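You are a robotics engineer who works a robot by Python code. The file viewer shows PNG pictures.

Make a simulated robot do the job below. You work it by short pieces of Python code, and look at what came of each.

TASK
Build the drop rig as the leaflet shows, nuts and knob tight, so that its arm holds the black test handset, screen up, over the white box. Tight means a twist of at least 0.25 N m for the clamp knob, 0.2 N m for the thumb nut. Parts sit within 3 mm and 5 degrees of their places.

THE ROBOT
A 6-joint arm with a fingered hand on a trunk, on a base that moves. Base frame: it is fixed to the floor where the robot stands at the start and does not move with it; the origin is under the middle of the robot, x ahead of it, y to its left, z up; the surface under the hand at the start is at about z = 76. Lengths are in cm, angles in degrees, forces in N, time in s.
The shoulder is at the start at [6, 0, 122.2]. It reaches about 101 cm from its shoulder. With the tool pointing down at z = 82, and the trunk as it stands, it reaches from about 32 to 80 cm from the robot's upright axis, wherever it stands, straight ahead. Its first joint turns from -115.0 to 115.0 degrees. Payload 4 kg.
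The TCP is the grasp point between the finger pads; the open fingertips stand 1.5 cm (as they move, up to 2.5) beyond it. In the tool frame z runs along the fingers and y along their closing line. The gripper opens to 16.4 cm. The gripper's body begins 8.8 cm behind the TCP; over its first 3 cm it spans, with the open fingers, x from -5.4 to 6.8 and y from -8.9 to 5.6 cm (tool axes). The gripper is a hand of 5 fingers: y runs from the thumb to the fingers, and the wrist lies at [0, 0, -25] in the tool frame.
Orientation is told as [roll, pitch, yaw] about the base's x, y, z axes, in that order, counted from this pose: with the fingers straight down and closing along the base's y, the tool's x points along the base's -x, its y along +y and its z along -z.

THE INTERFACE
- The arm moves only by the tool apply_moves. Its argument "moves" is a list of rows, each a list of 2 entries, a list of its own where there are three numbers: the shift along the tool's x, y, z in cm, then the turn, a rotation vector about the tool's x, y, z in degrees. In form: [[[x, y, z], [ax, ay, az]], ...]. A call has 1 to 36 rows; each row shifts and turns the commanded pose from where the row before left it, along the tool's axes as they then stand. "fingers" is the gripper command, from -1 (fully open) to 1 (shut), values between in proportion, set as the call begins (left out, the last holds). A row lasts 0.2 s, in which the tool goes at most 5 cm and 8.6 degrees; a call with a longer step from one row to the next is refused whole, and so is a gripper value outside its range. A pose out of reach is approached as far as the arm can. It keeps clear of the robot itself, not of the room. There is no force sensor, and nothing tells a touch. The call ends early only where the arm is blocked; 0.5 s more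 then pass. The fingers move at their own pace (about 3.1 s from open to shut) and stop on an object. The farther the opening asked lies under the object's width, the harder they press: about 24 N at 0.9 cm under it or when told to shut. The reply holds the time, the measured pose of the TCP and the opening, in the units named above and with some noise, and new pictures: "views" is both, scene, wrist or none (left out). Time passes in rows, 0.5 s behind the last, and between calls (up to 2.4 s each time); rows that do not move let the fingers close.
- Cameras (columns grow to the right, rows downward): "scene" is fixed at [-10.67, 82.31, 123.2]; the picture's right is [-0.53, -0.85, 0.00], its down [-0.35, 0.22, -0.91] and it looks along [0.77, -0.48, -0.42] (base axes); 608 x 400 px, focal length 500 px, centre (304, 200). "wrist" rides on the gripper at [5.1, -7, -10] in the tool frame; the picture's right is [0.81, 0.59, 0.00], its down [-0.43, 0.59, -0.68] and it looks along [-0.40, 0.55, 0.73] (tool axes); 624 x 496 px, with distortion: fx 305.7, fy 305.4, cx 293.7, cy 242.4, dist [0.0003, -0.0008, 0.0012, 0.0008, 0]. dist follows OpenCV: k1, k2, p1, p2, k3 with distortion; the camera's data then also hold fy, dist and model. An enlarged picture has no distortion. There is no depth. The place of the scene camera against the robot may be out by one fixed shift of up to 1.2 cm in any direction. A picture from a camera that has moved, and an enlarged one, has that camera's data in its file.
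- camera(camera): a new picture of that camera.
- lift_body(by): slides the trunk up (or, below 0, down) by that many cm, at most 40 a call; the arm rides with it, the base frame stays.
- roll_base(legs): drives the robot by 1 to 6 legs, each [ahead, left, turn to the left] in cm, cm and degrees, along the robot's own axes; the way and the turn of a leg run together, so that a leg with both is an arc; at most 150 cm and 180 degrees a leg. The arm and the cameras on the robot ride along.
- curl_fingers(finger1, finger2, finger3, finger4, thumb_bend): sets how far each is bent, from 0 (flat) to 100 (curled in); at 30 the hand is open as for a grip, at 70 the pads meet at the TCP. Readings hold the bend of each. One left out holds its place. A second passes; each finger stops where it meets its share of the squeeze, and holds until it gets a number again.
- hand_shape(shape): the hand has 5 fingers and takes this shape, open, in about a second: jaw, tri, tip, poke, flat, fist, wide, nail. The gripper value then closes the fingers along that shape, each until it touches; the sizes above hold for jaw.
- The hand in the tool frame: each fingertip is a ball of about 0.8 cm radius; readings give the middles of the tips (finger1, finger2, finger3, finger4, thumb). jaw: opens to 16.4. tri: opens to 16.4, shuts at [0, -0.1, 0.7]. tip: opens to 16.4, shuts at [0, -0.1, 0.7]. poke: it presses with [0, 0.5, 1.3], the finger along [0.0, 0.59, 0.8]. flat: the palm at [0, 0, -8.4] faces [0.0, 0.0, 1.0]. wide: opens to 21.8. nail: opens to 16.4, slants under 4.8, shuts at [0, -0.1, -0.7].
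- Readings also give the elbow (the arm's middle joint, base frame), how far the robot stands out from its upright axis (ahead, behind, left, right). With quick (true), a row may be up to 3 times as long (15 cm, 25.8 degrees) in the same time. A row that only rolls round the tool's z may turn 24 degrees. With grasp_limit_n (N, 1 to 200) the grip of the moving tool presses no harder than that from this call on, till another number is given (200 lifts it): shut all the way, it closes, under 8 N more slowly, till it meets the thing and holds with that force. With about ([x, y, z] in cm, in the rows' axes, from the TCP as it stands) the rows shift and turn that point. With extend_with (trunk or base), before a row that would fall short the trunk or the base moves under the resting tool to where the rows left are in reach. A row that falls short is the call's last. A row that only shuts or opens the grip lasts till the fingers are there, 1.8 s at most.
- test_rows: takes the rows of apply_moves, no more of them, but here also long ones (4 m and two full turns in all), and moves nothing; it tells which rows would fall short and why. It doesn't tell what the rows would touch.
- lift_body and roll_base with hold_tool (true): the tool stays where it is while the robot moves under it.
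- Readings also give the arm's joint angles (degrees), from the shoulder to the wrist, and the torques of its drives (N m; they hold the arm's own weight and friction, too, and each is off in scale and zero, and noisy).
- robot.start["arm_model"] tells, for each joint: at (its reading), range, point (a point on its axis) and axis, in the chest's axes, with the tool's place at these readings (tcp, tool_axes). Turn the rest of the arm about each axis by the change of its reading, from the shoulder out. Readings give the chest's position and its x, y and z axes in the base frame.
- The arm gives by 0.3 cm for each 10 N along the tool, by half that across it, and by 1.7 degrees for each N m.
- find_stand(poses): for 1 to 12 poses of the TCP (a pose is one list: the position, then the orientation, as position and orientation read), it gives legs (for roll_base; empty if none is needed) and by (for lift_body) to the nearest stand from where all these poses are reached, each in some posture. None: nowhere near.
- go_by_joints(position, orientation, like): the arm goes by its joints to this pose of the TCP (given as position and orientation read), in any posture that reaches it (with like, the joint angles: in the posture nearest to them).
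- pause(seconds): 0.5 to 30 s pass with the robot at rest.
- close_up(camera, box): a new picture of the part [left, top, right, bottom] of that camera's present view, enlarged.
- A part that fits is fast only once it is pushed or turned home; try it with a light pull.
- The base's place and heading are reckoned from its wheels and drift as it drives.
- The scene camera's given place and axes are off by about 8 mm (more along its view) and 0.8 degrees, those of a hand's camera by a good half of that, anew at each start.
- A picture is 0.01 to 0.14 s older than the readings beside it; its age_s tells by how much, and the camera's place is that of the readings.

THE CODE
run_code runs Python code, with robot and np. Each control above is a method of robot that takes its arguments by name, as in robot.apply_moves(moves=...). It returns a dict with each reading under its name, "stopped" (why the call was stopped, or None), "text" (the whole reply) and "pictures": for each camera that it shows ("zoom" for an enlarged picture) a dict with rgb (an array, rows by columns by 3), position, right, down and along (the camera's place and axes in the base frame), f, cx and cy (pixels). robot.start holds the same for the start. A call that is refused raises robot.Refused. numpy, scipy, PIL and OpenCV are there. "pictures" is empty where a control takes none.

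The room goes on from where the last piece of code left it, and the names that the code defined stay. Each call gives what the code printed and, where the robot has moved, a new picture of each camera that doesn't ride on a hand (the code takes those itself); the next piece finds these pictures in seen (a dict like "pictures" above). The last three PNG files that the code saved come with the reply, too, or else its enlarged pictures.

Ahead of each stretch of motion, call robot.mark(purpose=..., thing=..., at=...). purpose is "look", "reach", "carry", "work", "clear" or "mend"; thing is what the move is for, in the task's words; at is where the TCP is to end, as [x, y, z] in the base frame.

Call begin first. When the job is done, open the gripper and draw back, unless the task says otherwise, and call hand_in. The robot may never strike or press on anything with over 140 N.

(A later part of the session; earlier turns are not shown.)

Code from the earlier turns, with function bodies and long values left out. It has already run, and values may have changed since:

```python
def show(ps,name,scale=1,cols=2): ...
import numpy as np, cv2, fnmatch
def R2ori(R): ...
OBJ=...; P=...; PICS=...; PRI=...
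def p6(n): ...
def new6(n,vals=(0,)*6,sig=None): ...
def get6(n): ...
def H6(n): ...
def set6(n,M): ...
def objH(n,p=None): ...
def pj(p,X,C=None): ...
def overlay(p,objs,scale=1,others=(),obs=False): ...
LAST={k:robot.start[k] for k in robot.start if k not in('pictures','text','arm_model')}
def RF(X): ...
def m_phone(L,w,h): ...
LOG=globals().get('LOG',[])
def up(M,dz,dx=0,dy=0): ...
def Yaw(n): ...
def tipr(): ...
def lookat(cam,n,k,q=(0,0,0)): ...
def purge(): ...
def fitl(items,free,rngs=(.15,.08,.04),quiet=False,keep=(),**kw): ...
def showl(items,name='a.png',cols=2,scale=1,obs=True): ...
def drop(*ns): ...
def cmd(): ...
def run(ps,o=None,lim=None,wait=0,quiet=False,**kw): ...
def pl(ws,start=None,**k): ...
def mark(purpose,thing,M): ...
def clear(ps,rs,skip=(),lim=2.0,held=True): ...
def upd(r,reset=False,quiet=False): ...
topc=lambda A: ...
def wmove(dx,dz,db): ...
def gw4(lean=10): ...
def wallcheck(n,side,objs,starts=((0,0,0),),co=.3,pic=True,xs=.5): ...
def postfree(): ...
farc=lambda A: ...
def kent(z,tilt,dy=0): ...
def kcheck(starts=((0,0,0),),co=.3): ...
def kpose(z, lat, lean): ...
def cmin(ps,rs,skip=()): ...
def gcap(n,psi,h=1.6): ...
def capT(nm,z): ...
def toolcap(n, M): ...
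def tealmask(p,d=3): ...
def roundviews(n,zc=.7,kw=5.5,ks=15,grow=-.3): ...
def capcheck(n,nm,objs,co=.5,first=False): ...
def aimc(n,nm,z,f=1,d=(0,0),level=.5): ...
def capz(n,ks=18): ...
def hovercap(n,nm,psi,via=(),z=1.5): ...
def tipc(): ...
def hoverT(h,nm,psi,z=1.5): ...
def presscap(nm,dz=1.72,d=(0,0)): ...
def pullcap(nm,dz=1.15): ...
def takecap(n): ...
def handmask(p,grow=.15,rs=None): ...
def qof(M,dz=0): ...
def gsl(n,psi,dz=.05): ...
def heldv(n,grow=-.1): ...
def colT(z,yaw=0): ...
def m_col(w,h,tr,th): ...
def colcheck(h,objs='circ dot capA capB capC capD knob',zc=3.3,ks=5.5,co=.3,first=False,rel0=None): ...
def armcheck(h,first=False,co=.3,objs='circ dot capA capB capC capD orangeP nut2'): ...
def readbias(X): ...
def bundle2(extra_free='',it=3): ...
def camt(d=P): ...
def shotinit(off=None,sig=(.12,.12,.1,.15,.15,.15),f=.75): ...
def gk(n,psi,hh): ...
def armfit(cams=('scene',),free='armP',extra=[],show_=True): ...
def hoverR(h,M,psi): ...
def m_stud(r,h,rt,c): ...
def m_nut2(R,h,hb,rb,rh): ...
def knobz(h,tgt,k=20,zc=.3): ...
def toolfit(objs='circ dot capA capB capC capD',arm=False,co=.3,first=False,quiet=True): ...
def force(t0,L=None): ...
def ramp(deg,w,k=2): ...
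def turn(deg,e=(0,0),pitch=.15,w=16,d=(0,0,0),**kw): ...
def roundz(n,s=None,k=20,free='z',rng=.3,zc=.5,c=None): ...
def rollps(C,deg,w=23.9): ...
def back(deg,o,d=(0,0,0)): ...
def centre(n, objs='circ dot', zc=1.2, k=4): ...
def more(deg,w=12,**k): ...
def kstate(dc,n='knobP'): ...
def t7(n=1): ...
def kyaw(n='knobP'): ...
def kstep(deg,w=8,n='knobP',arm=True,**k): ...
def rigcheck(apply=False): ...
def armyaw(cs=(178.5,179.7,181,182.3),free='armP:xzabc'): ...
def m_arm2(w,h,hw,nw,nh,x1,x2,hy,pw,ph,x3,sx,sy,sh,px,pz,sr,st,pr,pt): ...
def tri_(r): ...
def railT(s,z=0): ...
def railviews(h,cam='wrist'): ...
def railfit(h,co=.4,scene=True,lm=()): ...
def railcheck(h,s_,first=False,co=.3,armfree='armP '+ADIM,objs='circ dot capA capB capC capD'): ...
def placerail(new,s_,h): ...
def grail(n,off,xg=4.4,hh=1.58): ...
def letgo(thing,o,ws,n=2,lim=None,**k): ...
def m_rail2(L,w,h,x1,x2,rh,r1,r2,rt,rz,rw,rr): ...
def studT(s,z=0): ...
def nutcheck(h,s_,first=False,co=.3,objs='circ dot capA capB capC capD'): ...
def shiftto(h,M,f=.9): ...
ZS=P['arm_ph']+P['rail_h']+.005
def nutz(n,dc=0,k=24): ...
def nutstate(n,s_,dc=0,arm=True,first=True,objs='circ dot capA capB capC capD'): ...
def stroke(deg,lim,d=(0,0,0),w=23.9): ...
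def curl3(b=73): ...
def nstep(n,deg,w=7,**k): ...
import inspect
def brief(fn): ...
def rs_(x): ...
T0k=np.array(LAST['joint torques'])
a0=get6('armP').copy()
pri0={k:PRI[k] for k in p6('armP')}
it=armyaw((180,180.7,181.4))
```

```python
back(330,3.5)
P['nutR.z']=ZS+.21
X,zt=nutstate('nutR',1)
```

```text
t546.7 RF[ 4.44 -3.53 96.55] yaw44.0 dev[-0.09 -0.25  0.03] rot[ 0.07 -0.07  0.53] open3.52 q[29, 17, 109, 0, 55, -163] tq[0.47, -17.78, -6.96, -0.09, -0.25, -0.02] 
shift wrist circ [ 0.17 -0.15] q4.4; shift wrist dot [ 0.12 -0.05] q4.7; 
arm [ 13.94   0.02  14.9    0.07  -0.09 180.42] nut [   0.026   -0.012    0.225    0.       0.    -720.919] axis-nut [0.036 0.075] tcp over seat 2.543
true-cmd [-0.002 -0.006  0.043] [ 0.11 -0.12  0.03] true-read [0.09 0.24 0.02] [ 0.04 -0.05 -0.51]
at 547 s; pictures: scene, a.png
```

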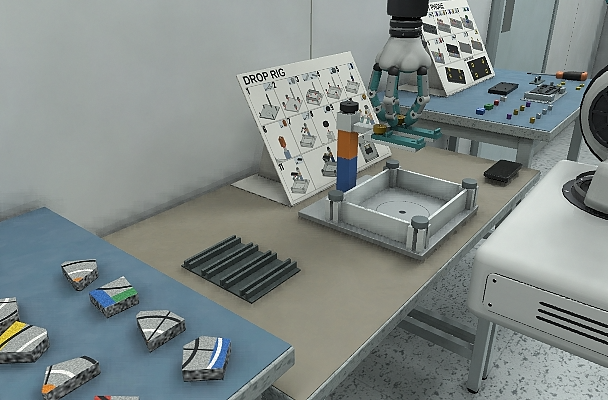

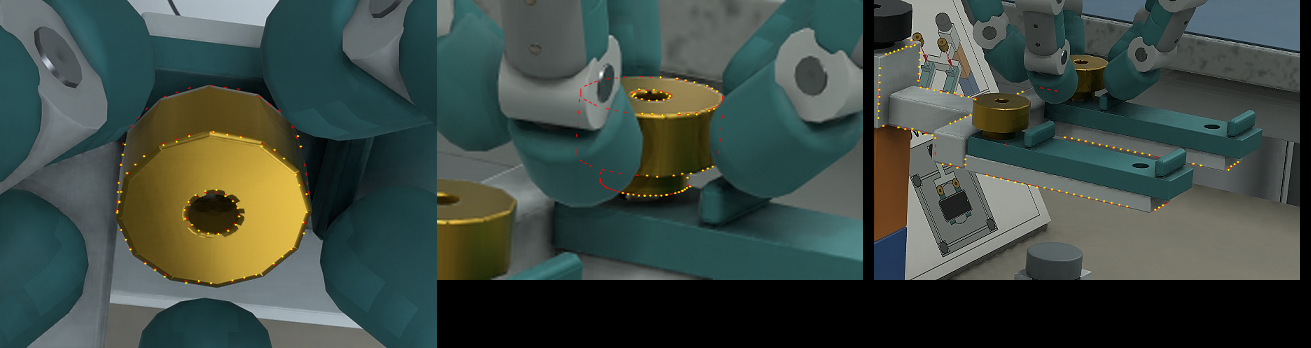

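```python
stroke(330,8,(-.02,0,-.03))
print('F',force(T0k),t7(),tipr().round(2))
back(330,3.5)
P['nutR.z']=ZS+.13
X,zt=nutstate('nutR',1,328)
```

```text
t551.1 RF[ 4.42 -3.53 96.52] yaw74.0 dev[ 0.03 -0.17 -0.06] rot[ 0.03  0.1  -0.17] open2.08 q[29, 17, 109, 0, 55, 168] tq[0.86, -18.08, -7.78, -0.35, -0.7, -0.11] 
F [-1.1  1.6  0.6] -0.11 [1.89 1.95 1.91 1.65 1.75]
t556.1 RF[ 4.42 -3.53 96.52] yaw44.0 dev[ 0.23 -0.16  0.06] rot[-0.07 -0.07  0.33] open3.57 q[29, 17, 109, 0, 54, -163] tq[0.86, -16.76, -7.47, -0.06, -0.05, -0.07] 
shift wrist circ [0.  0.1] q4.4; shift wrist dot [0.02 0.02] q4.6; 
arm [ 13.94   0.06  14.89  -0.02  -0.05 180.86] nut [    0.014    -0.008     0.123     0.        0.    -1050.638] axis-nut [0.109 0.153] tcp over seat 2.476
true-cmd [0.13  0.043 0.014] [-0.12 -0.21  0.05] true-read [-0.1   0.21 -0.04] [-0.05 -0.14 -0.29]
at 556 s; pictures: scene, a.png
```

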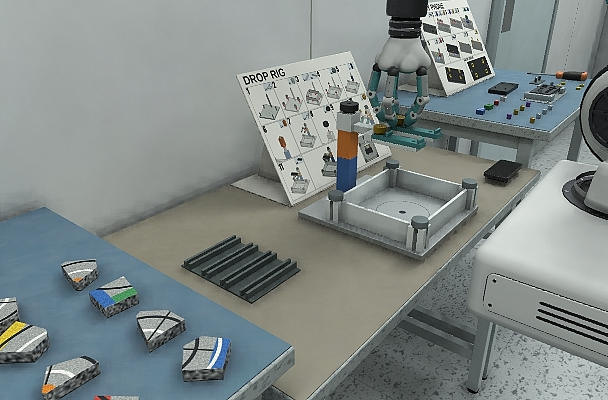

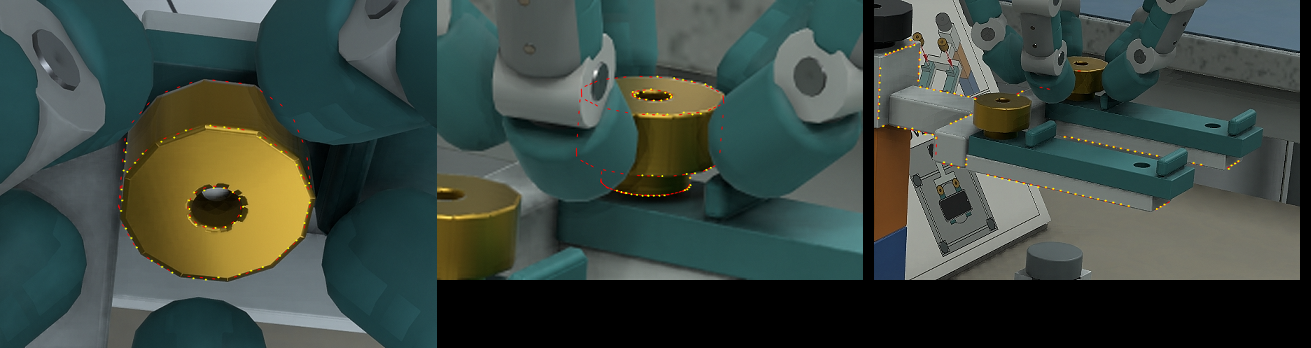

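```python
stroke(332,8,(-.04,0,0))
print('F',force(T0k),t7(),tipr().round(2))
back(165,3.5)
P['nutR.z']=ZS+.04
X,zt=nutstate('nutR',1,330)
```

```text
t560.5 RF[ 4.38 -3.53 96.52] yaw72.0 dev[ 0.1  -0.23  0.01] rot[-0.06  0.13  0.23] open2.23 q[29, 17, 109, 0, 54, 170] tq[1.46, -19.0, -8.17, -0.62, -0.46, -0.08] 
F [ 0.3  2.2 -1.6] -0.08 [1.93 1.92 1.74 1.52 1.85]
t563.8 RF[ 4.38 -3.53 96.52] yaw-123.0 dev[ 0.01 -0.22  0.07] rot[-0.17  0.11  0.13] open3.55 q[29, 17, 109, 0, 54, 4] tq[0.62, -16.63, -6.86, -0.21, -0.1, 0.01] 
shift wrist circ [-0.04 -0.09] q4.6; shift wrist dot [-0.07 -0.03] q4.8; 
arm [ 13.97   0.08  14.89   0.09  -0.12 180.86] nut [    0.004     0.005     0.041     0.        0.    -1380.328] axis-nut [-0.001  0.074] tcp over seat 2.453
true-cmd [ 0.106 -0.038 -0.028] [-0.02  0.23 -0.08] true-read [ 0.09  0.18 -0.09] [ 0.15  0.12 -0.21]
at 564 s; pictures: scene, a.png
```

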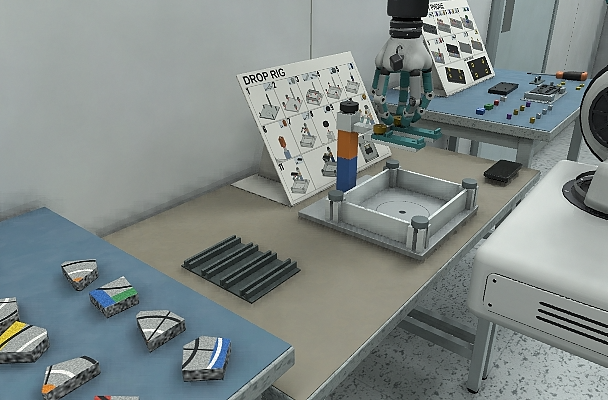

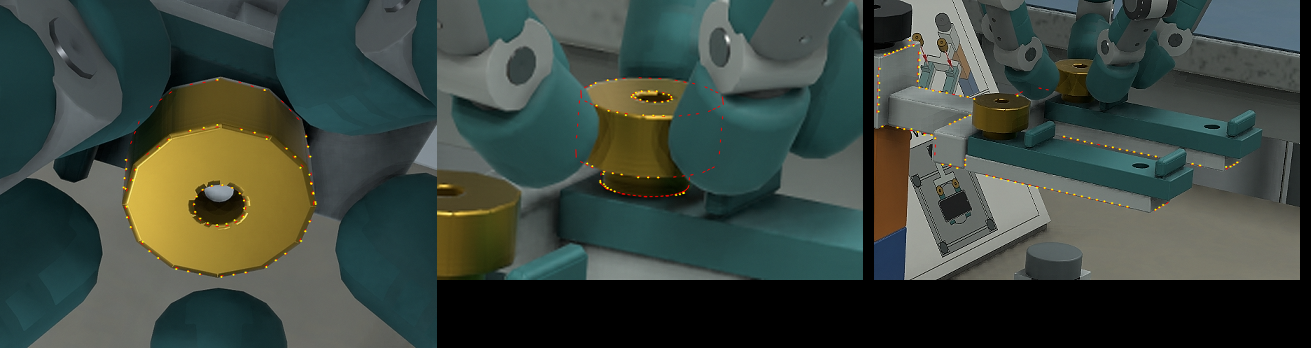

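```python
stroke(152,9,(0,.02,0),w=20)
print('F',force(T0k),t7(),tipr().round(2),np.array(LAST['fingertips'])[:,2])
P['nutR.z']=ZS; P['nutR.c']-=152
im=kyaw('nutR'); print(P['nutR.c']); s=lookat('scene','nutR',7,(4,0,.8)); show([s['rgb'],im],'a.png',.8,2); purge()
```

```text
t566.8 RF[ 4.38 -3.51 96.52] yaw85.0 dev[-0.1  -0.23  0.08] rot[-0.2   0.02  0.13] open2.00 q[29, 16, 109, 0, 54, 156] tq[-0.05, -16.94, -8.37, 0.11, -0.89, 0.02] 
F [-2.9  0.3  1.4] 0.02 [1.92 1.79 1.77 1.79 1.69] [0.68 0.67 0.6  0.67 0.67]
shift wrist nutR [0.   0.16] q1.3; 
lag -14.3(3.2)
-1546.6167049774094
at 567 s; pictures: scene, a.png
```

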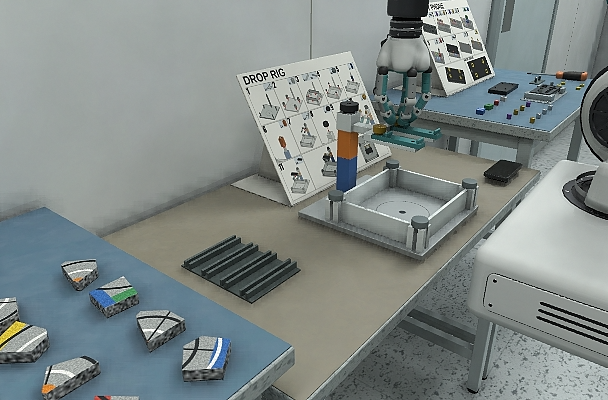

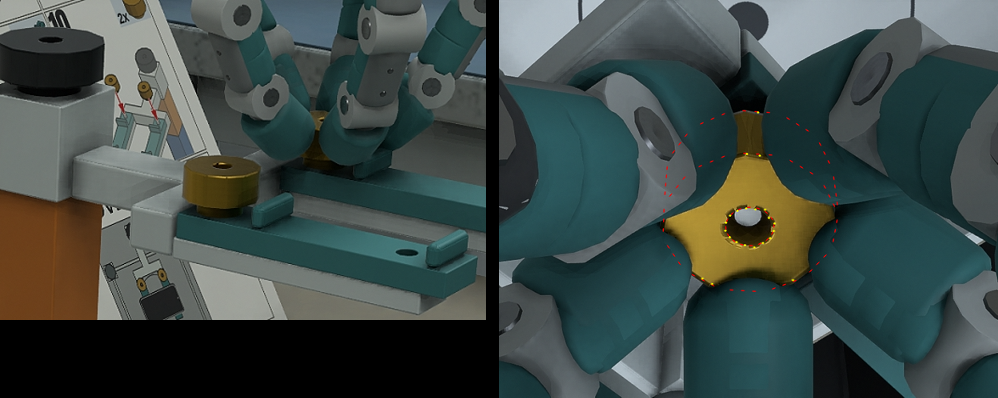

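```python
P['nutR.c']=-1532
more(14,14); print('F',force(T0k),t7(),tipr().round(2),np.array(LAST['fingertips'])[:,2]); P['nutR.c']-=14
brief(t7)
```

```text
t567.6 RF[ 4.38 -3.51 96.52] yaw71.0 dev[-0.1  -0.22  0.09] rot[ 0.03  0.09 -0.07] open2.00 q[29, 17, 109, 0, 55, 171] tq[-0.25, -16.96, -8.28, 0.18, -0.85, -0.01] 
F [-3.  -0.1  1.4] -0.01 [1.92 1.79 1.77 1.79 1.69] [0.68 0.67 0.6  0.67 0.67]
== t7 ('n',) (1,)
LG:LAST LC:'joint torques' BSUBSCR: LC:6 BSUBSCR: RETURN_VALUE:
at 568 s; pictures: scene
```

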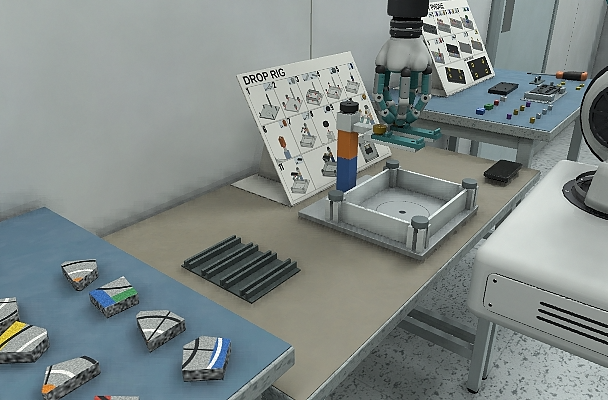

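```python
for l in LOG:
    if l['shot']>=207 and (l['shot']<=232 or l['shot']>=239): print(l['shot'],l['shape'],l['opening'],'j7',l['joint angles'][6],'t7',l['joint torques'][6])
im=nutz('nutR',0); show([im],'a.png',1,1)
```

```text
207 jaw 2.06 j7 -155.8 t7 0.0
208 jaw 2.04 j7 24.0 t7 -0.07
209 jaw 3.59 j7 -166.1 t7 0.04
210 jaw 1.97 j7 164.1 t7 -0.07
211 jaw 3.46 j7 -166.2 t7 -0.09
212 jaw 2.09 j7 164.3 t7 -0.02
213 jaw 3.44 j7 -166.0 t7 -0.08
214 jaw 2.06 j7 163.8 t7 -0.07
215 jaw 3.41 j7 -166.2 t7 -0.05
216 jaw 1.99 j7 94.4 t7 -0.01
217 jaw 2.04 j7 128.8 t7 0.05
218 jaw 1.94 j7 161.3 t7 0.04
219 jaw 5.66 j7 29.8 t7 0.01
220 jaw 5.66 j7 32.1 t7 0.0
221 fingers 2.0 j7 32.1 t7 0.01
222 fingers 1.99 j7 51.7 t7 0.06
223 jaw 6.4 j7 32.3 t7 0.0
224 tri 15.61 j7 32.4 t7 -0.03
225 tri 5.17 j7 32.4 t7 -0.03
226 tri 2.42 j7 32.4 t7 -0.08
227 tri 2.41 j7 45.8 t7 0.21
228 tri 2.41 j7 63.4 t7 0.27
229 tri 4.27 j7 33.3 t7 -0.01
230 tri 2.63 j7 56.7 t7 0.12
231 tri 2.63 j7 70.5 t7 0.34
232 tri 4.42 j7 54.5 t7 -0.01
239 jaw 2.02 j7 -159.1 t7 -0.04
240 jaw 2.0 j7 167.7 t7 0.01
241 jaw 3.57 j7 -163.1 t7 -0.08
242 jaw 2.2 j7 167.4 t7 0.0
243 jaw 3.52 j7 -163.0 t7 -0.02
244 jaw 2.08 j7 167.5 t7 -0.11
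245 jaw 3.57 j7 -162.7 t7 -0.07
246 jaw 2.23 j7 169.5 t7 -0.08
247 jaw 3.55 j7 4.4 t7 0.01
248 jaw 2.0 j7 156.4 t7 0.02
249 jaw 2.0 j7 170.6 t7 -0.01
shift scene nutR [0.03 0.04] q1.5; 
nutR over seat -0.031(0.014) 10
at 568 s; pictures: a.png
```

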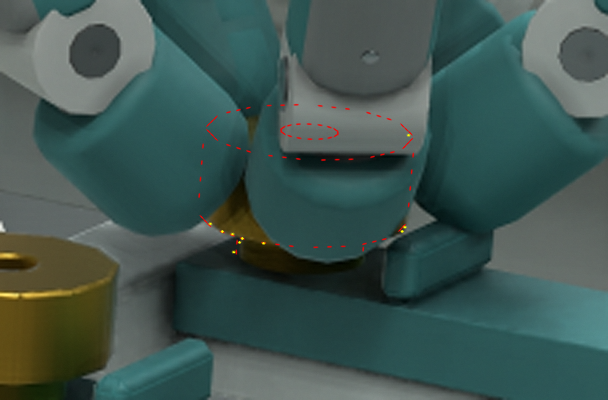

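```python
purge(); C=cmd(); print(R2ori(C[:3,:3])[2]-P['rig.c'])
mark('reach','thumb nut',up(C,-.35))
D_=up(C,3.5,0,0)
run([C,C,up(C,1.2)]+rollps(D_,-290),o=5.5)
upd(robot.hand_shape(shape='tri'))
T0k=np.array(LAST['joint torques']); print(tipr().round(2))
```

```text
70.99893753456351
t572.7 RF[  4.38  -3.51 100.02] yaw1.0 dev[ 0.05 -0.27  0.03] rot[-0.   -0.    0.43] open5.63 q[29, 14, 107, 0, 59, -120] tq[1.03, -16.22, -7.92, -0.12, -0.17, -0.01] 
t573.6 RF[  4.38  -3.51 100.02] yaw1.0 dev[ 0.08 -0.32 -0.01] rot[0.1  0.   0.23] open15.49 q[29, 14, 107, 0, 59, -120] tq[0.6, -17.12, -7.47, -0.17, -0.11, -0.01] 
[11.57  8.78  8.91 11.67  8.7 ]
at 574 s; pictures: scene
```

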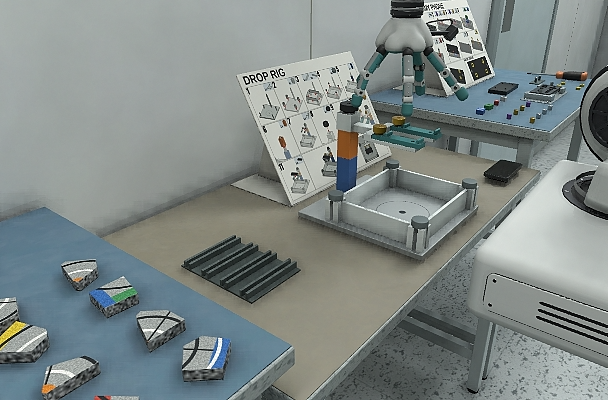

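```python
P['nutR.z']=ZS
X,zt=nutstate('nutR',1,0)
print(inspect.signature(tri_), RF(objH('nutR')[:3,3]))
Tg=up(cmd(),-3.86,0,0)
print(clear([Tg]+rollps(Tg,38,10),tri_(3.3),(),1.5)); print(clear([Tg]+rollps(Tg,38,10),[9.4,1.9,1.9,9.4,1.8],('nutR',),1.5))
```

```text
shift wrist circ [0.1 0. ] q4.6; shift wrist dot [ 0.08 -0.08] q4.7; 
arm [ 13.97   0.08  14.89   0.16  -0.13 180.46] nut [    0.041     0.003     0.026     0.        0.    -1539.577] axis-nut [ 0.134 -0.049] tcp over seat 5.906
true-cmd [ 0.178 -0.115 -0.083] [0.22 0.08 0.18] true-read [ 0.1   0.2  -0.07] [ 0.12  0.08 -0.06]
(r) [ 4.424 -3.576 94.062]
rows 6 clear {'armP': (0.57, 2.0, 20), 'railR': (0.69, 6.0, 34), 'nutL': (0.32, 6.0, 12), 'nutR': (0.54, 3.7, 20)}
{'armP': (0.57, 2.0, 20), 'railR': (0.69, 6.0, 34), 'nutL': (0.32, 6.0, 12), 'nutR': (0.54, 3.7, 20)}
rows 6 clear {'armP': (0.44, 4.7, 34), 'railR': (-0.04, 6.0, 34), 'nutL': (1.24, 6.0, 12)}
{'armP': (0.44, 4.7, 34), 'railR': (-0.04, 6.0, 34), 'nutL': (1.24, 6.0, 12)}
at 574 s; pictures: a.png
```

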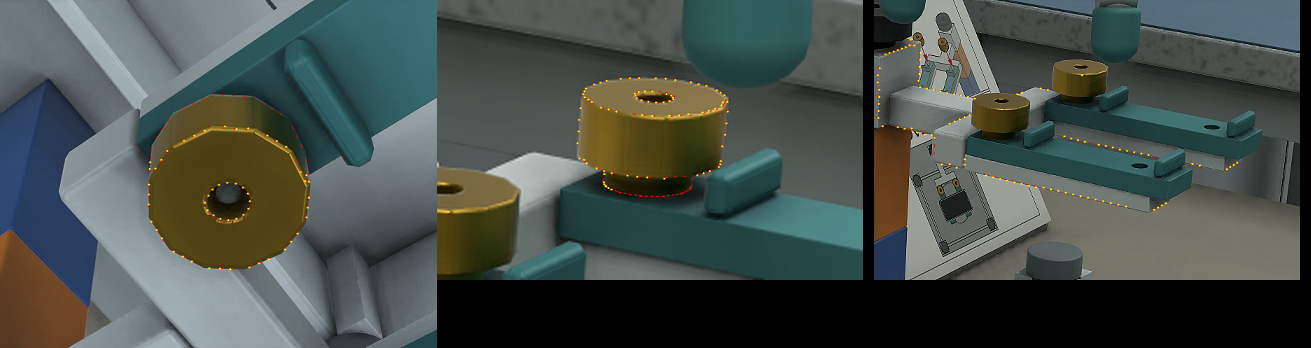

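```python
C=cmd(); Tg=up(C,-3.87,-.08,.03); mark('reach','thumb nut',Tg)
ps=pl([(up(Tg,1),1.5),(Tg,.7)],sm=1); run([C,C]+ps,o=4.8,lim=20)
T0k=np.array(LAST['joint torques'])
X,zt=nutstate('nutR',1,0)
```

```text
t577.4 RF[ 4.3  -3.48 96.15] yaw1.0 dev[ 0.06 -0.23  0.08] rot[0.1  0.   0.23] open4.83 q[29, 17, 109, 0, 54, -120] tq[0.59, -17.4, -6.89, -0.19, -0.17, -0.07] 
shift wrist circ [-0.1  0. ] q4.6; shift wrist dot [-0.07 -0.07] q4.7; 
arm [ 14.01   0.09  14.89   0.11  -0.21 180.71] nut [    0.045     0.078    -0.004     0.        0.    -1538.304] axis-nut [-0.087  0.127] tcp over seat 2.089
true-cmd [ 0.091 -0.083 -0.039] [0.7  0.2  0.37] true-read [ 0.03  0.15 -0.11] [0.6  0.2  0.13]
at 577 s; pictures: scene, a.png
```

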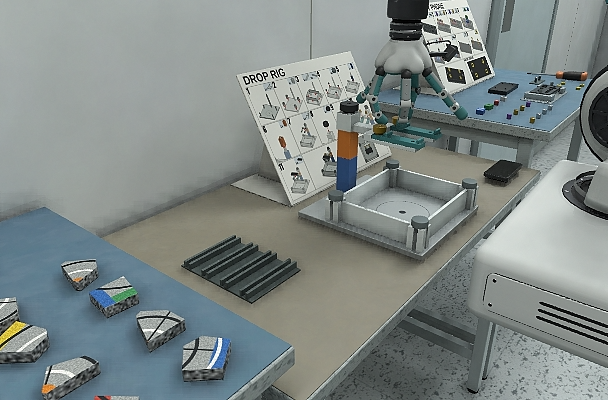

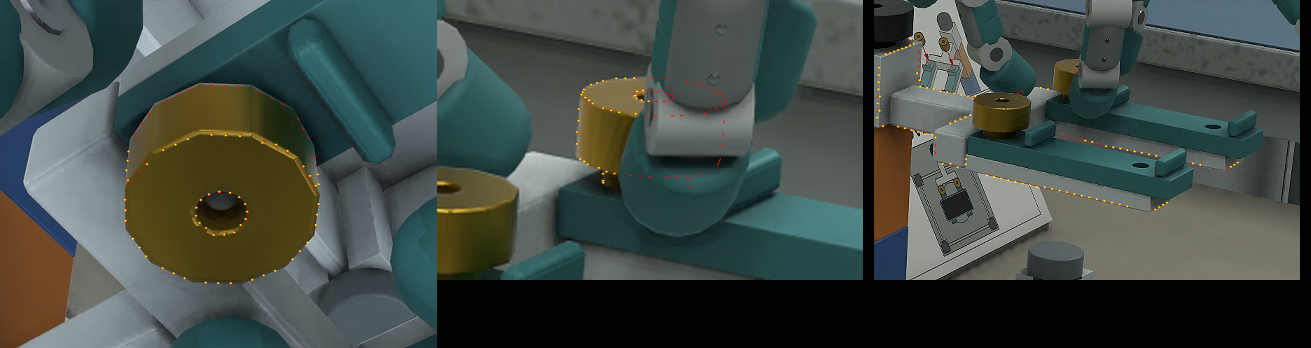

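```python
P['nutR.x']=P['arm_sx']+.02; P['nutR.y']=P['arm_sy']; P['nutR.z']=ZS
mark('work','thumb nut',cmd())
C=cmd(); run([C]*7,o=1.0,lim=20); print('F',force(T0k),'t7',t7(),tipr().round(2))
nstep('nutR',22,8)
```

```text
t579.6 RF[ 4.3  -3.48 96.15] yaw1.0 dev[-0.01 -0.2  -0.03] rot[0.1  0.   0.13] open2.62 q[29, 17, 109, 0, 54, -120] tq[-0.32, -19.13, -8.62, 0.25, -0.39, -0.11] 
F [-1.7 -1.3 -3.6] t7 -0.11 [10.12  1.65  1.81 10.51  1.81]
t581.3 RF[ 4.3  -3.48 96.15] yaw-21.0 dev[ 0.1  -0.23 -0.05] rot[ 0.12 -0.26  0.44] open2.64 q[29, 17, 110, 0, 53, -98] tq[0.84, -18.82, -7.98, -0.12, -0.01, 0.02] 
F [ 0.5 -0.3 -3.5] t7 0.02 [ 9.38  1.56  1.75 10.51  1.81] [ 0.46  0.42  0.51 -0.13  0.53]
shift wrist nutR [ 0.03 -0.03] q2.3; 
lag 7.1(2.3)
c -1553.253117040656
at 581 s; pictures: scene, a.png
```

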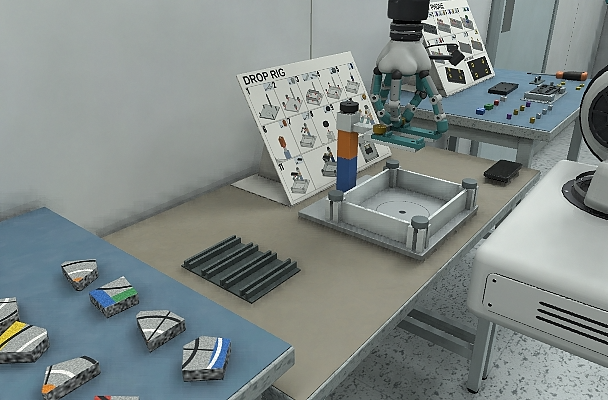

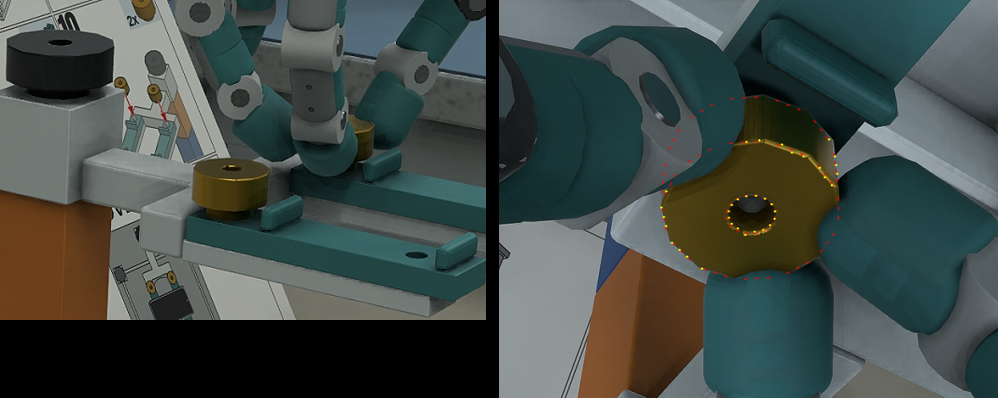

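```python
nstep('nutR',17,8.5)
```

```text
t582.4 RF[ 4.3  -3.48 96.15] yaw-38.0 dev[ 0.   -0.28  0.05] rot[-0.12 -0.16  0.63] open2.63 q[29, 17, 109, 0, 54, -81] tq[0.94, -18.93, -8.02, -0.24, 0.14, 0.11] 
F [ 1.1 -0.1 -4.2] t7 0.11 [ 9.38  1.71  1.79 10.51  1.82] [ 0.46  0.49  0.53 -0.13  0.52]
shift wrist nutR [ 0.06 -0.03] q1.9; 
lag 7.7(2.3)
c -1562.556033592526
at 582 s; pictures: scene, a.png
```

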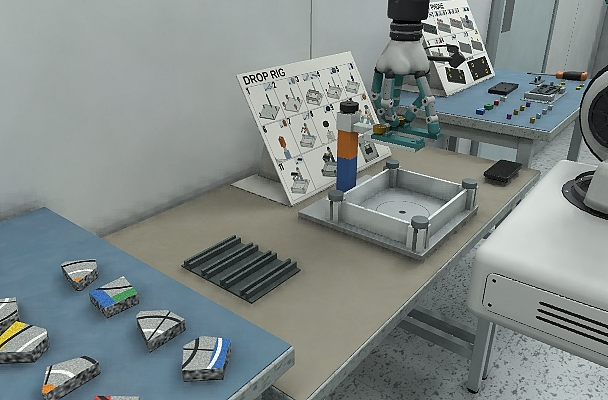

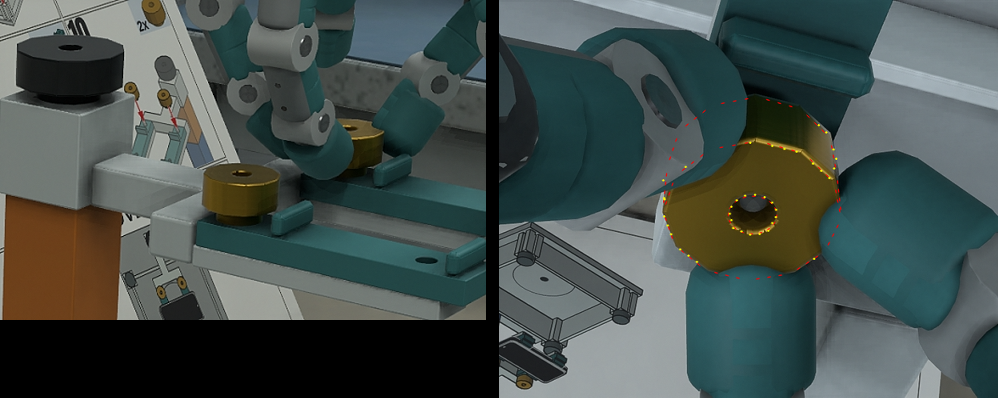

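```python
C=cmd(); run([C,C]+rollps(C,-39,13),o=4.2)
im=kyaw('nutR'); print('c',P['nutR.c'],'t7',t7()); purge()
C=cmd(); run([C]*7,o=1.0,lim=22); print('F',force(T0k),'t7',t7(),tipr().round(2))
nstep('nutR',28,8)
```

```text
t585.4 RF[ 4.3  -3.48 96.15] yaw1.0 dev[ 0.04 -0.3   0.14] rot[-0.1  -0.   -0.07] open4.27 q[29, 17, 109, 0, 54, -119] tq[0.72, -17.09, -6.87, -0.16, -0.19, 0.01] 
shift wrist nutR [0.13 0.02] q3.3; 
lag 2.4(1.7)
c -1560.2004865178922 t7 0.01
t588.1 RF[ 4.3  -3.48 96.15] yaw1.0 dev[ 0.04 -0.33 -0.06] rot[-0.    0.1  -0.07] open2.33 q[29, 17, 109, 0, 54, -120] tq[-0.39, -19.93, -8.65, 0.11, 0.12, 0.05] 
F [ 0.1 -1.9 -6. ] t7 0.05 [10.09  1.81  1.63 10.51  1.63]
t589.5 RF[ 4.3  -3.48 96.15] yaw-27.0 dev[ 0.06 -0.27  0.06] rot[-0.   -0.    0.63] open2.28 q[29, 17, 109, 0, 54, -92] tq[0.8, -18.44, -7.91, -0.14, 0.64, 0.34] 
F [ 2.4 -1.3 -5.1] t7 0.34 [10.09  1.85  1.72  9.79  1.7 ] [0.21 0.61 0.53 0.35 0.55]
shift wrist nutR [ 0.21 -0.03] q2.1; 
lag -2.3(2.4)
c -1590.4927705379168
at 589 s; pictures: scene, a.png
```

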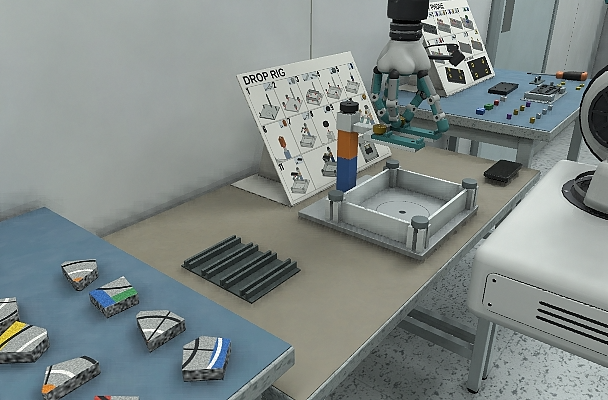

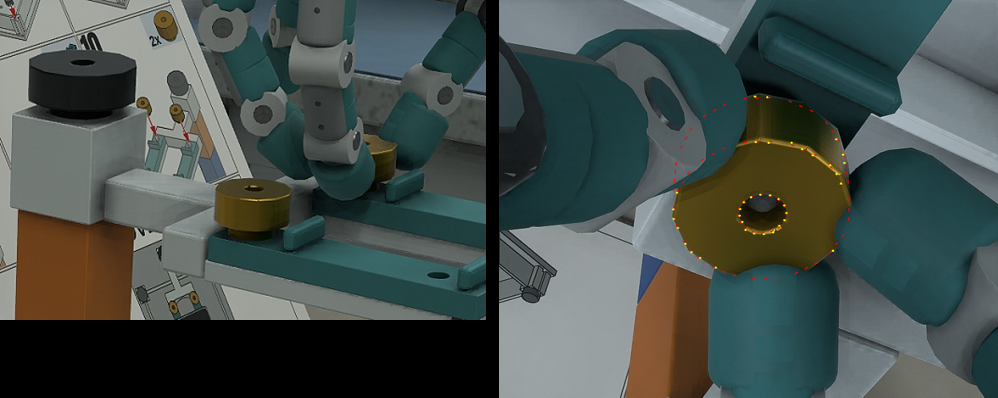

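```python
nstep('nutR',6,6)
```

```text
t590.4 RF[ 4.3  -3.48 96.15] yaw-33.0 dev[ 0.09 -0.27  0.06] rot[-0.11  0.19  0.44] open2.25 q[29, 17, 109, 0, 54, -86] tq[0.02, -18.64, -7.55, 0.26, 0.74, 0.32] 
F [ 2.  -3.  -5.1] t7 0.32 [10.09  1.74  1.72  9.37  1.82] [0.21 0.5  0.53 0.54 0.57]
shift wrist nutR [ 0.16 -0.08] q2.0; 
lag -3.4(2.5)
c -1599.8844013488776
at 590 s; pictures: scene, a.png
```

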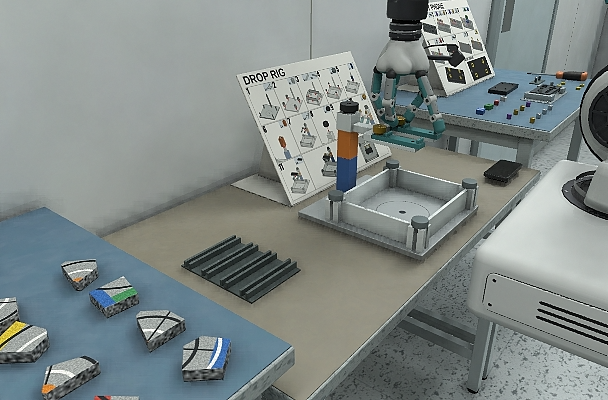

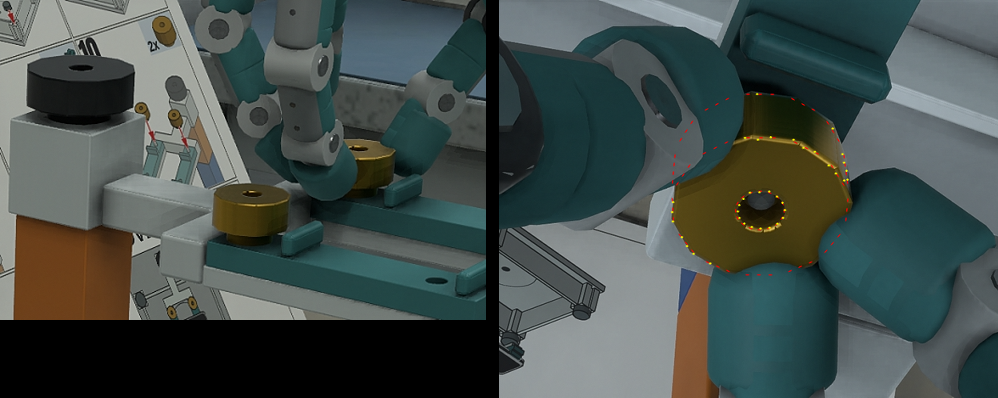

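```python
it=armyaw((179,180,181)); print(get6('armP')); drop('armP'); purge()
print(OBJ['phone'],get6('phone'),{k:round(v,3) for k,v in P.items() if k.startswith('ph')})
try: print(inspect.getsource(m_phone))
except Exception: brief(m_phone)
sp_=lookat('scene','phone',9); show([overlay(sp_,['phone'],1,[],False),sp_['rgb']],'a.png',1.1,2)
```

```text
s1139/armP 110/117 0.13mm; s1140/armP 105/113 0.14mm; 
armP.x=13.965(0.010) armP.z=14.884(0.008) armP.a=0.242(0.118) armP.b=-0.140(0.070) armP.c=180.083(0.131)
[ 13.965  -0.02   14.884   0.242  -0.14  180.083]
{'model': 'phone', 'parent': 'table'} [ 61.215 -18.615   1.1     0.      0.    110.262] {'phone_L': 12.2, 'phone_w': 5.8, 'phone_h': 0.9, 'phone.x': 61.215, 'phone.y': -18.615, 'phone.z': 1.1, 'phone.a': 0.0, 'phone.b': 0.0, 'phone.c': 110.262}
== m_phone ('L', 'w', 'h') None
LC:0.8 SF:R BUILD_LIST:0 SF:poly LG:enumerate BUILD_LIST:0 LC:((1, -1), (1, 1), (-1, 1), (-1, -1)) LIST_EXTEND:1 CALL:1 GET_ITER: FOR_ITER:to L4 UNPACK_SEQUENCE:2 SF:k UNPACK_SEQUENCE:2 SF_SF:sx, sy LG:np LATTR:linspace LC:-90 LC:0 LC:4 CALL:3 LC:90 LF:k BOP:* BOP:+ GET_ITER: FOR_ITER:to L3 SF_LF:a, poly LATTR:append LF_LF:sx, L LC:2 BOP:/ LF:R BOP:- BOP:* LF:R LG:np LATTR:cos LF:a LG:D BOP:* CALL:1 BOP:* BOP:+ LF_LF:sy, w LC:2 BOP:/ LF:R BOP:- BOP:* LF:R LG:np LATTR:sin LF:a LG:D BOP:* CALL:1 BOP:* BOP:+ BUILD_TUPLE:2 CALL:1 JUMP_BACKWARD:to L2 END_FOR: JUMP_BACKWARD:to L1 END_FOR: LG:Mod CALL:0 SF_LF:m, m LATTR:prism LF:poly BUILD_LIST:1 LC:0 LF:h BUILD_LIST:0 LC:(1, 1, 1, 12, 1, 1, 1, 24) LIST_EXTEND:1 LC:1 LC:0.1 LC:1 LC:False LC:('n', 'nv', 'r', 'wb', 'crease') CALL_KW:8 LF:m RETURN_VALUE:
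at 590 s; pictures: a.png
```

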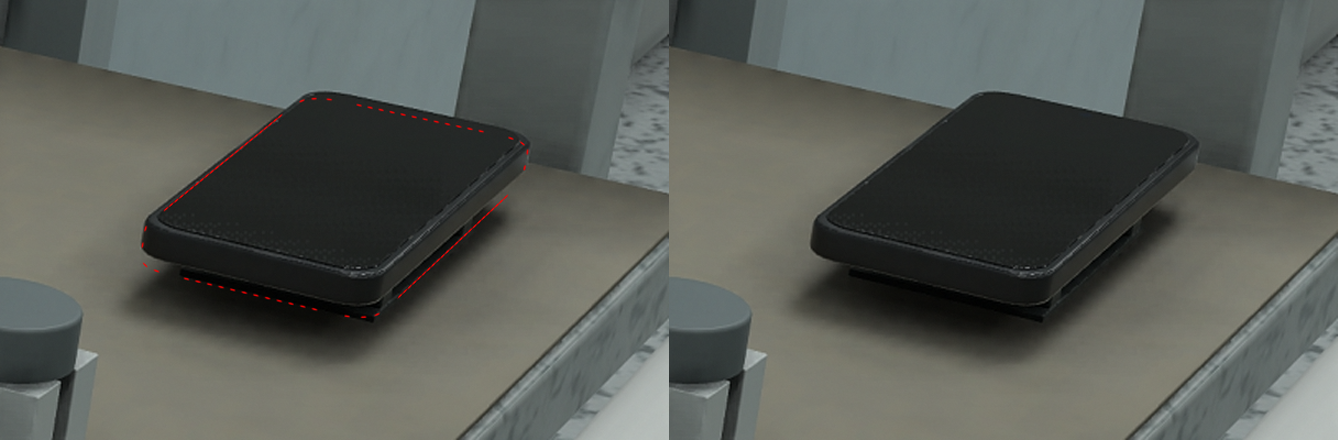

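```python
def gam(im,g_=.5): return (255*(im/255.)**g_).astype(np.uint8)
a_=lookat('scene','phone',12); 
b_=robot.close_up(camera='scene',box=[283,160,343,205])['pictures']['zoom']['rgb']
c_=robot.close_up(camera='scene',box=[352,125,402,165])['pictures']['zoom']['rgb']
show([gam(a_['rgb'],.5),b_,c_],'a.png',1.1,2)
# earlier wrist pictures that hold the phone
hits=[]
for p in PICS:
    if p['cam']=='wrist' and p.get('rgb') is not None:
        try:
            u=pj(p,objH('phone')[:3,3]); Hh,Ww=p['rgb'].shape[:2]
            if 0<u[0]<Ww and 0<u[1]<Hh: hits.append((p['id'],p['shot'],round(p['f']),u.round().tolist()))
        except Exception as e: pass
print(hits)
```

```text
[(271, 61, 306, [45.0, 324.0]), (559, 136, 595, [550.0, 411.0]), (570, 137, 596, [552.0, 429.0]), (581, 138, 595, [552.0, 443.0]), (592, 139, 595, [550.0, 464.0]), (740, 178, 305, [414.0, 479.0]), (762, 185, 305, [381.0, 311.0]), (772, 185, 916, [274.0, 481.0]), (781, 186, 917, [268.0, 474.0]), (790, 187, 917, [263.0, 450.0]), (799, 188, 917, [263.0, 445.0]), (808, 189, 917, [252.0, 425.0]), (952, 219, 916, [125.0, 355.0]), (953, 219, 915, [404.0, 362.0]), (966, 224, 916, [142.0, 425.0]), (967, 224, 915, [384.0, 424.0]), (982, 225, 917, [135.0, 358.0]), (983, 225, 915, [408.0, 357.0]), (1005, 233, 916, [503.0, 432.0])]
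at 590 s; pictures: a.png
```

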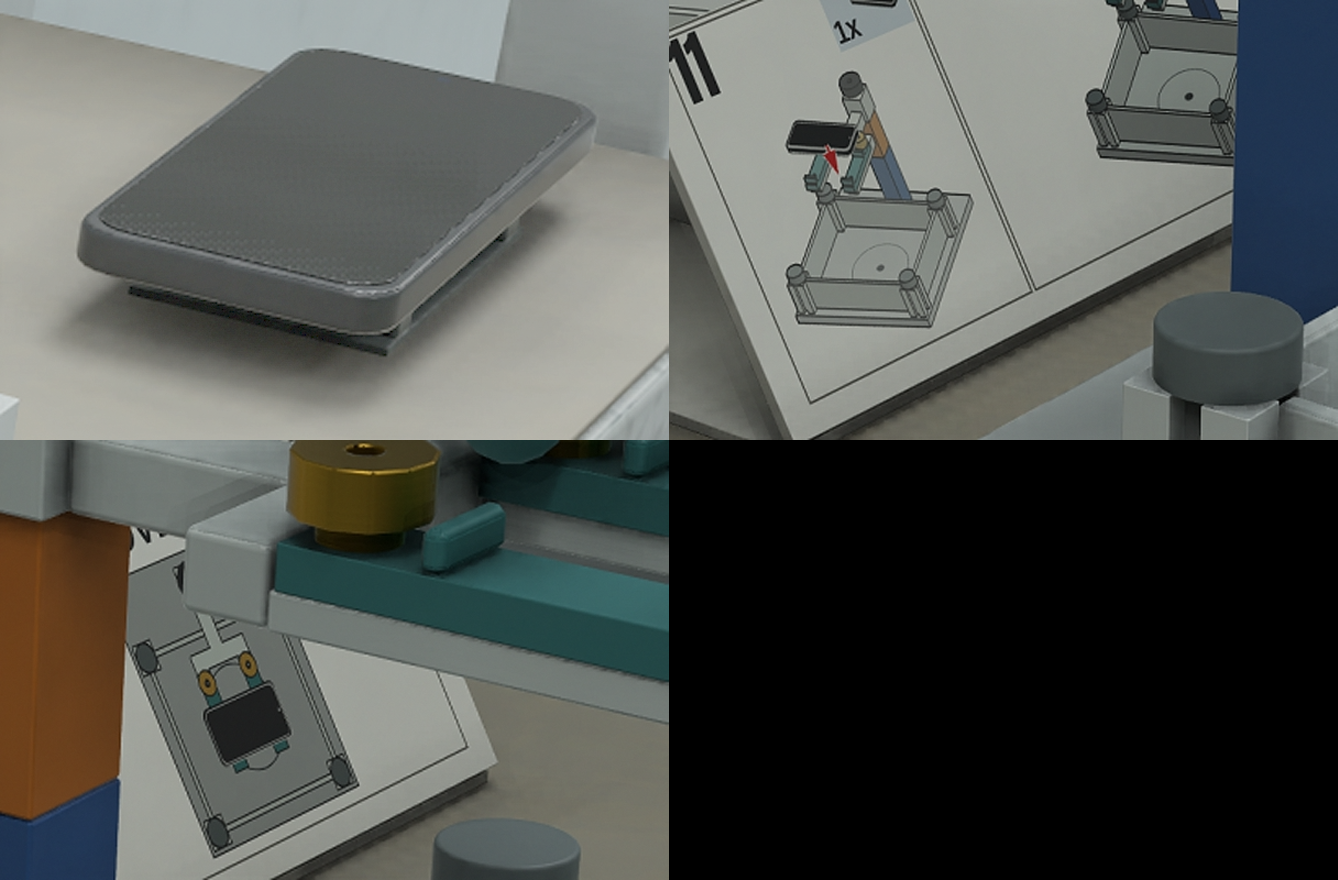

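```python
from PIL import Image
def crop(p,u,r,k):
    x0,y0=int(max(u[0]-r,0)),int(max(u[1]-r,0)); im=p['rgb'][y0:y0+2*r,x0:x0+2*r]; out=np.zeros((2*r,2*r,3),np.uint8); out[:im.shape[0],:im.shape[1]]=im
    return np.array(Image.fromarray(gam(out,.6)).resize((440,440),Image.BICUBIC))
ims=[]
for i in (271,762,799,952,953,983):
    p=PICS[i]; u=pj(p,objH('phone')[:3,3]); ims.append(crop(p,u,50 if p['f']<400 else 130,1))
show(ims,'a.png',1,3)
d_=robot.close_up(camera='scene',box=[364,143,378,155])['pictures']['zoom']['rgb']; e_=robot.close_up(camera='scene',box=[290,167,306,179])['pictures']['zoom']['rgb']
show([d_,e_],'b.png',1,2)
```

```text
at 590 s; pictures: a.png, b.png
```

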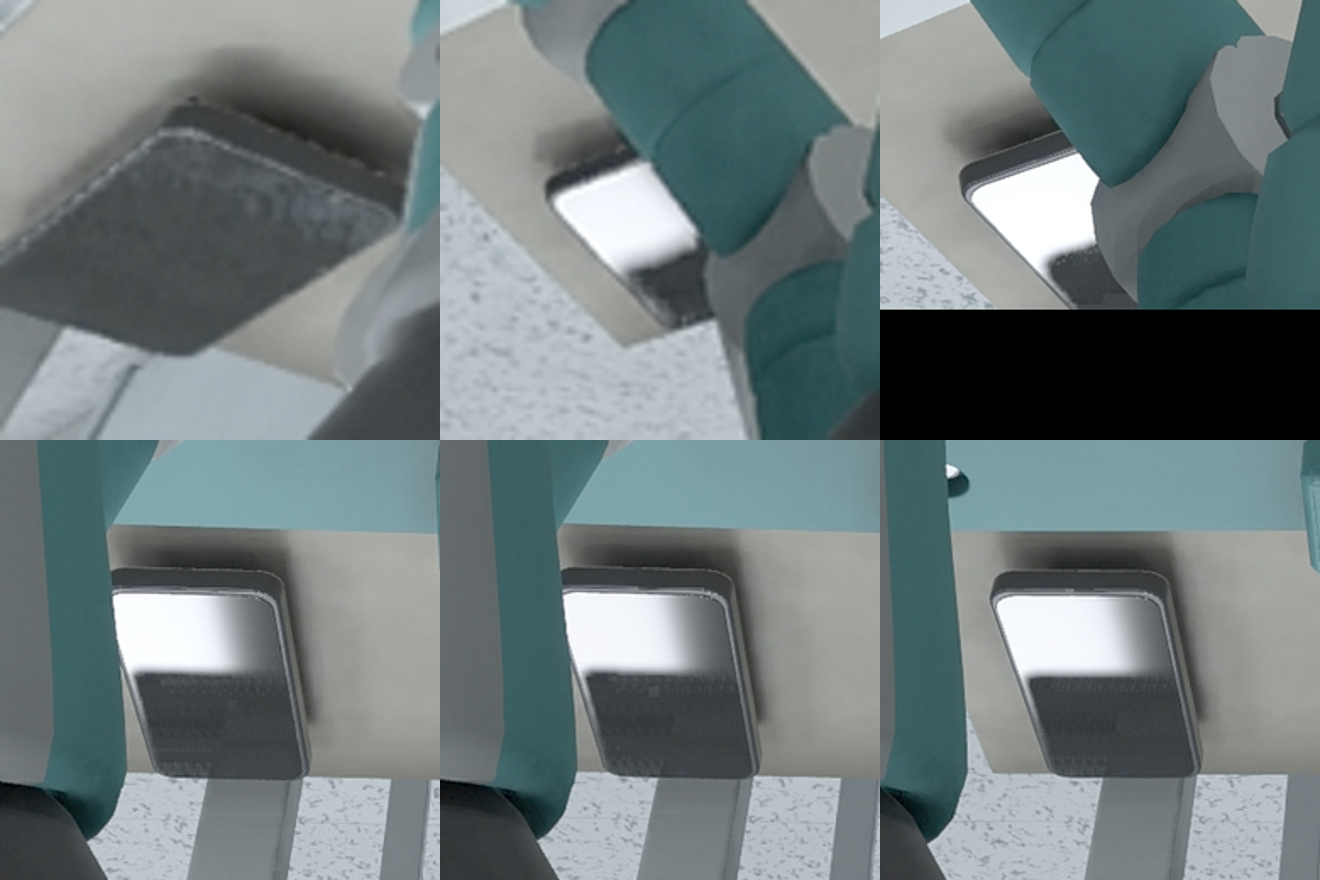

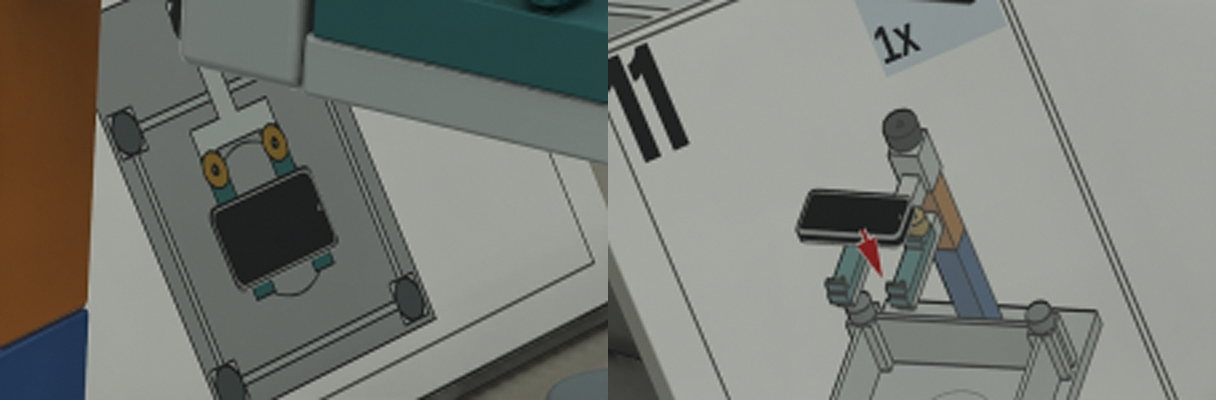

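```python
print({k:PRI.get(k) for k in P if k.startswith('phone')})
new6('phone',get6('phone')+[0,0,.2,0,0,0],sig=(1,1,.6,1,1,3))
for k,sg in (('phone_L',.8),('phone_w',.4),('phone_h',.2)): PRI[k]=(P[k],sg)
P['phone_h']=.85
its=[(a_,'phone')]+[(PICS[i],'phone') for i in (953,983,967)]
for p,n in its:
    p.pop('mask',None)
    p['mask']=np.zeros(p['rgb'].shape[:2],bool); 
    if p['cam']=='wrist': tealmask(p)
show([overlay(p,['phone'],1,[],False) for p,n in its],'a.png',1,2)
```

```text
{'phone_L': None, 'phone_w': None, 'phone_h': None, 'phone.x': None, 'phone.y': None, 'phone.z': None, 'phone.a': None, 'phone.b': None, 'phone.c': None}
at 590 s; pictures: a.png
```

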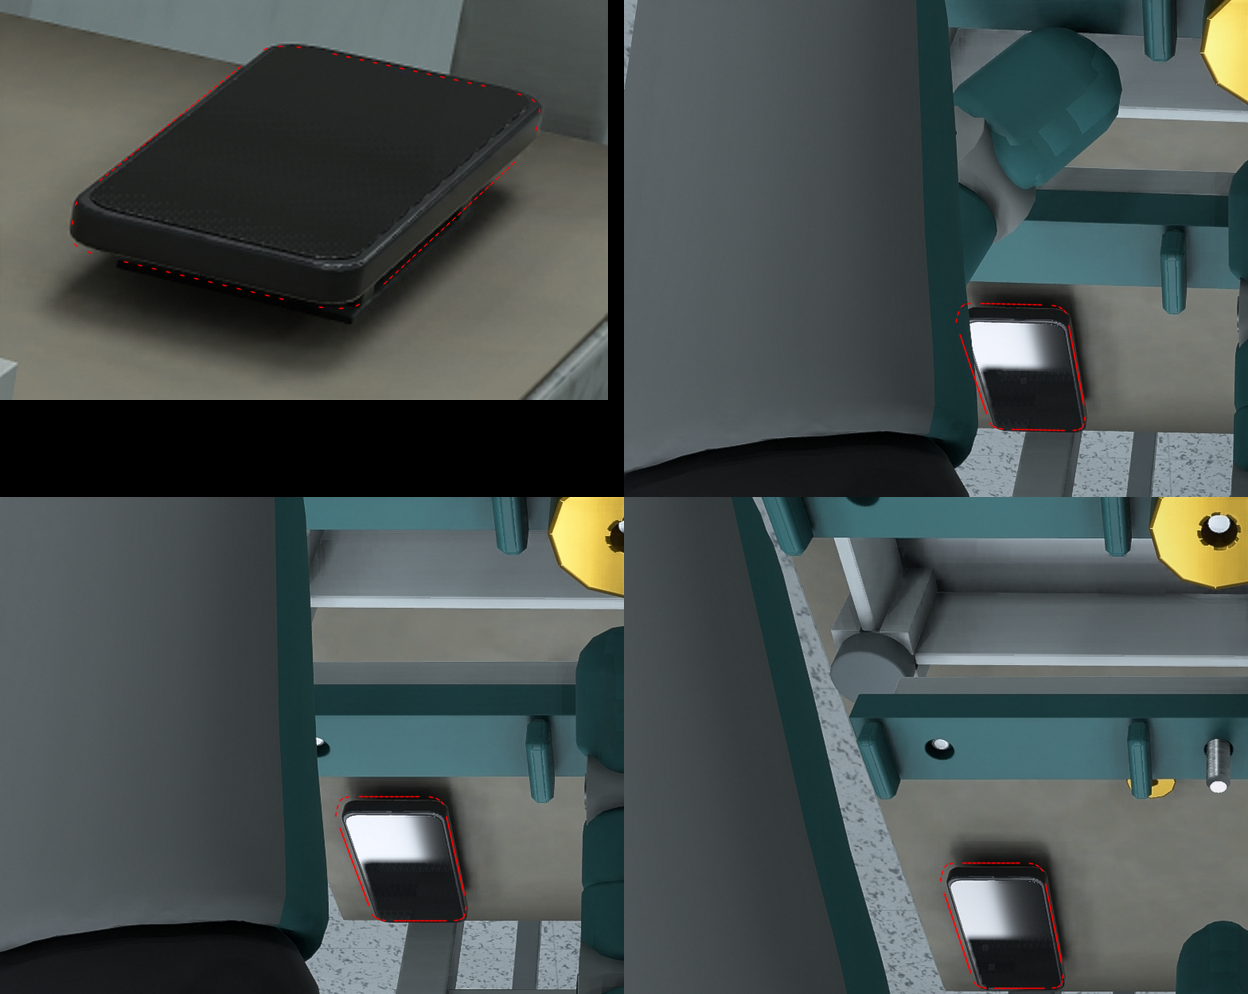

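```python
its=[(a_,'phone')]+[(PICS[i],'phone') for i in (983,967)]
for p,n in its: p['mask']=np.zeros(p['rgb'].shape[:2],bool)
P['phone.z']=1.35; P['phone_w']=5.7; P['phone_L']=12
drop('phone')
fitl(its,'phone:xyzc phone_L phone_w phone_h',rngs=(.35,.25,.15,.1,.07),thr=.8)
print(RF(objH('phone')[:3,3]),Yaw('phone'))
show([overlay(its[0][0],['phone'],1,[],True)]+[overlay(p,['phone'],1,[],True)[280:,250:520] for p,n in its[1:]],'a.png',1.3,2)
```

```text
s1142/phone 84/86 0.12mm; w983/phone 86/86 0.31mm; w967/phone 83/85 0.31mm; 
phone.x=61.396(0.009) phone.y=-18.891(0.017) phone.z=1.178(0.013) phone.c=109.835(0.089) phone_L=11.917(0.051) phone_w=5.569(0.016) phone_h=0.989(0.023)
[ -7.998 -36.083  77.092] 90.21553871194708
at 590 s; pictures: a.png
```

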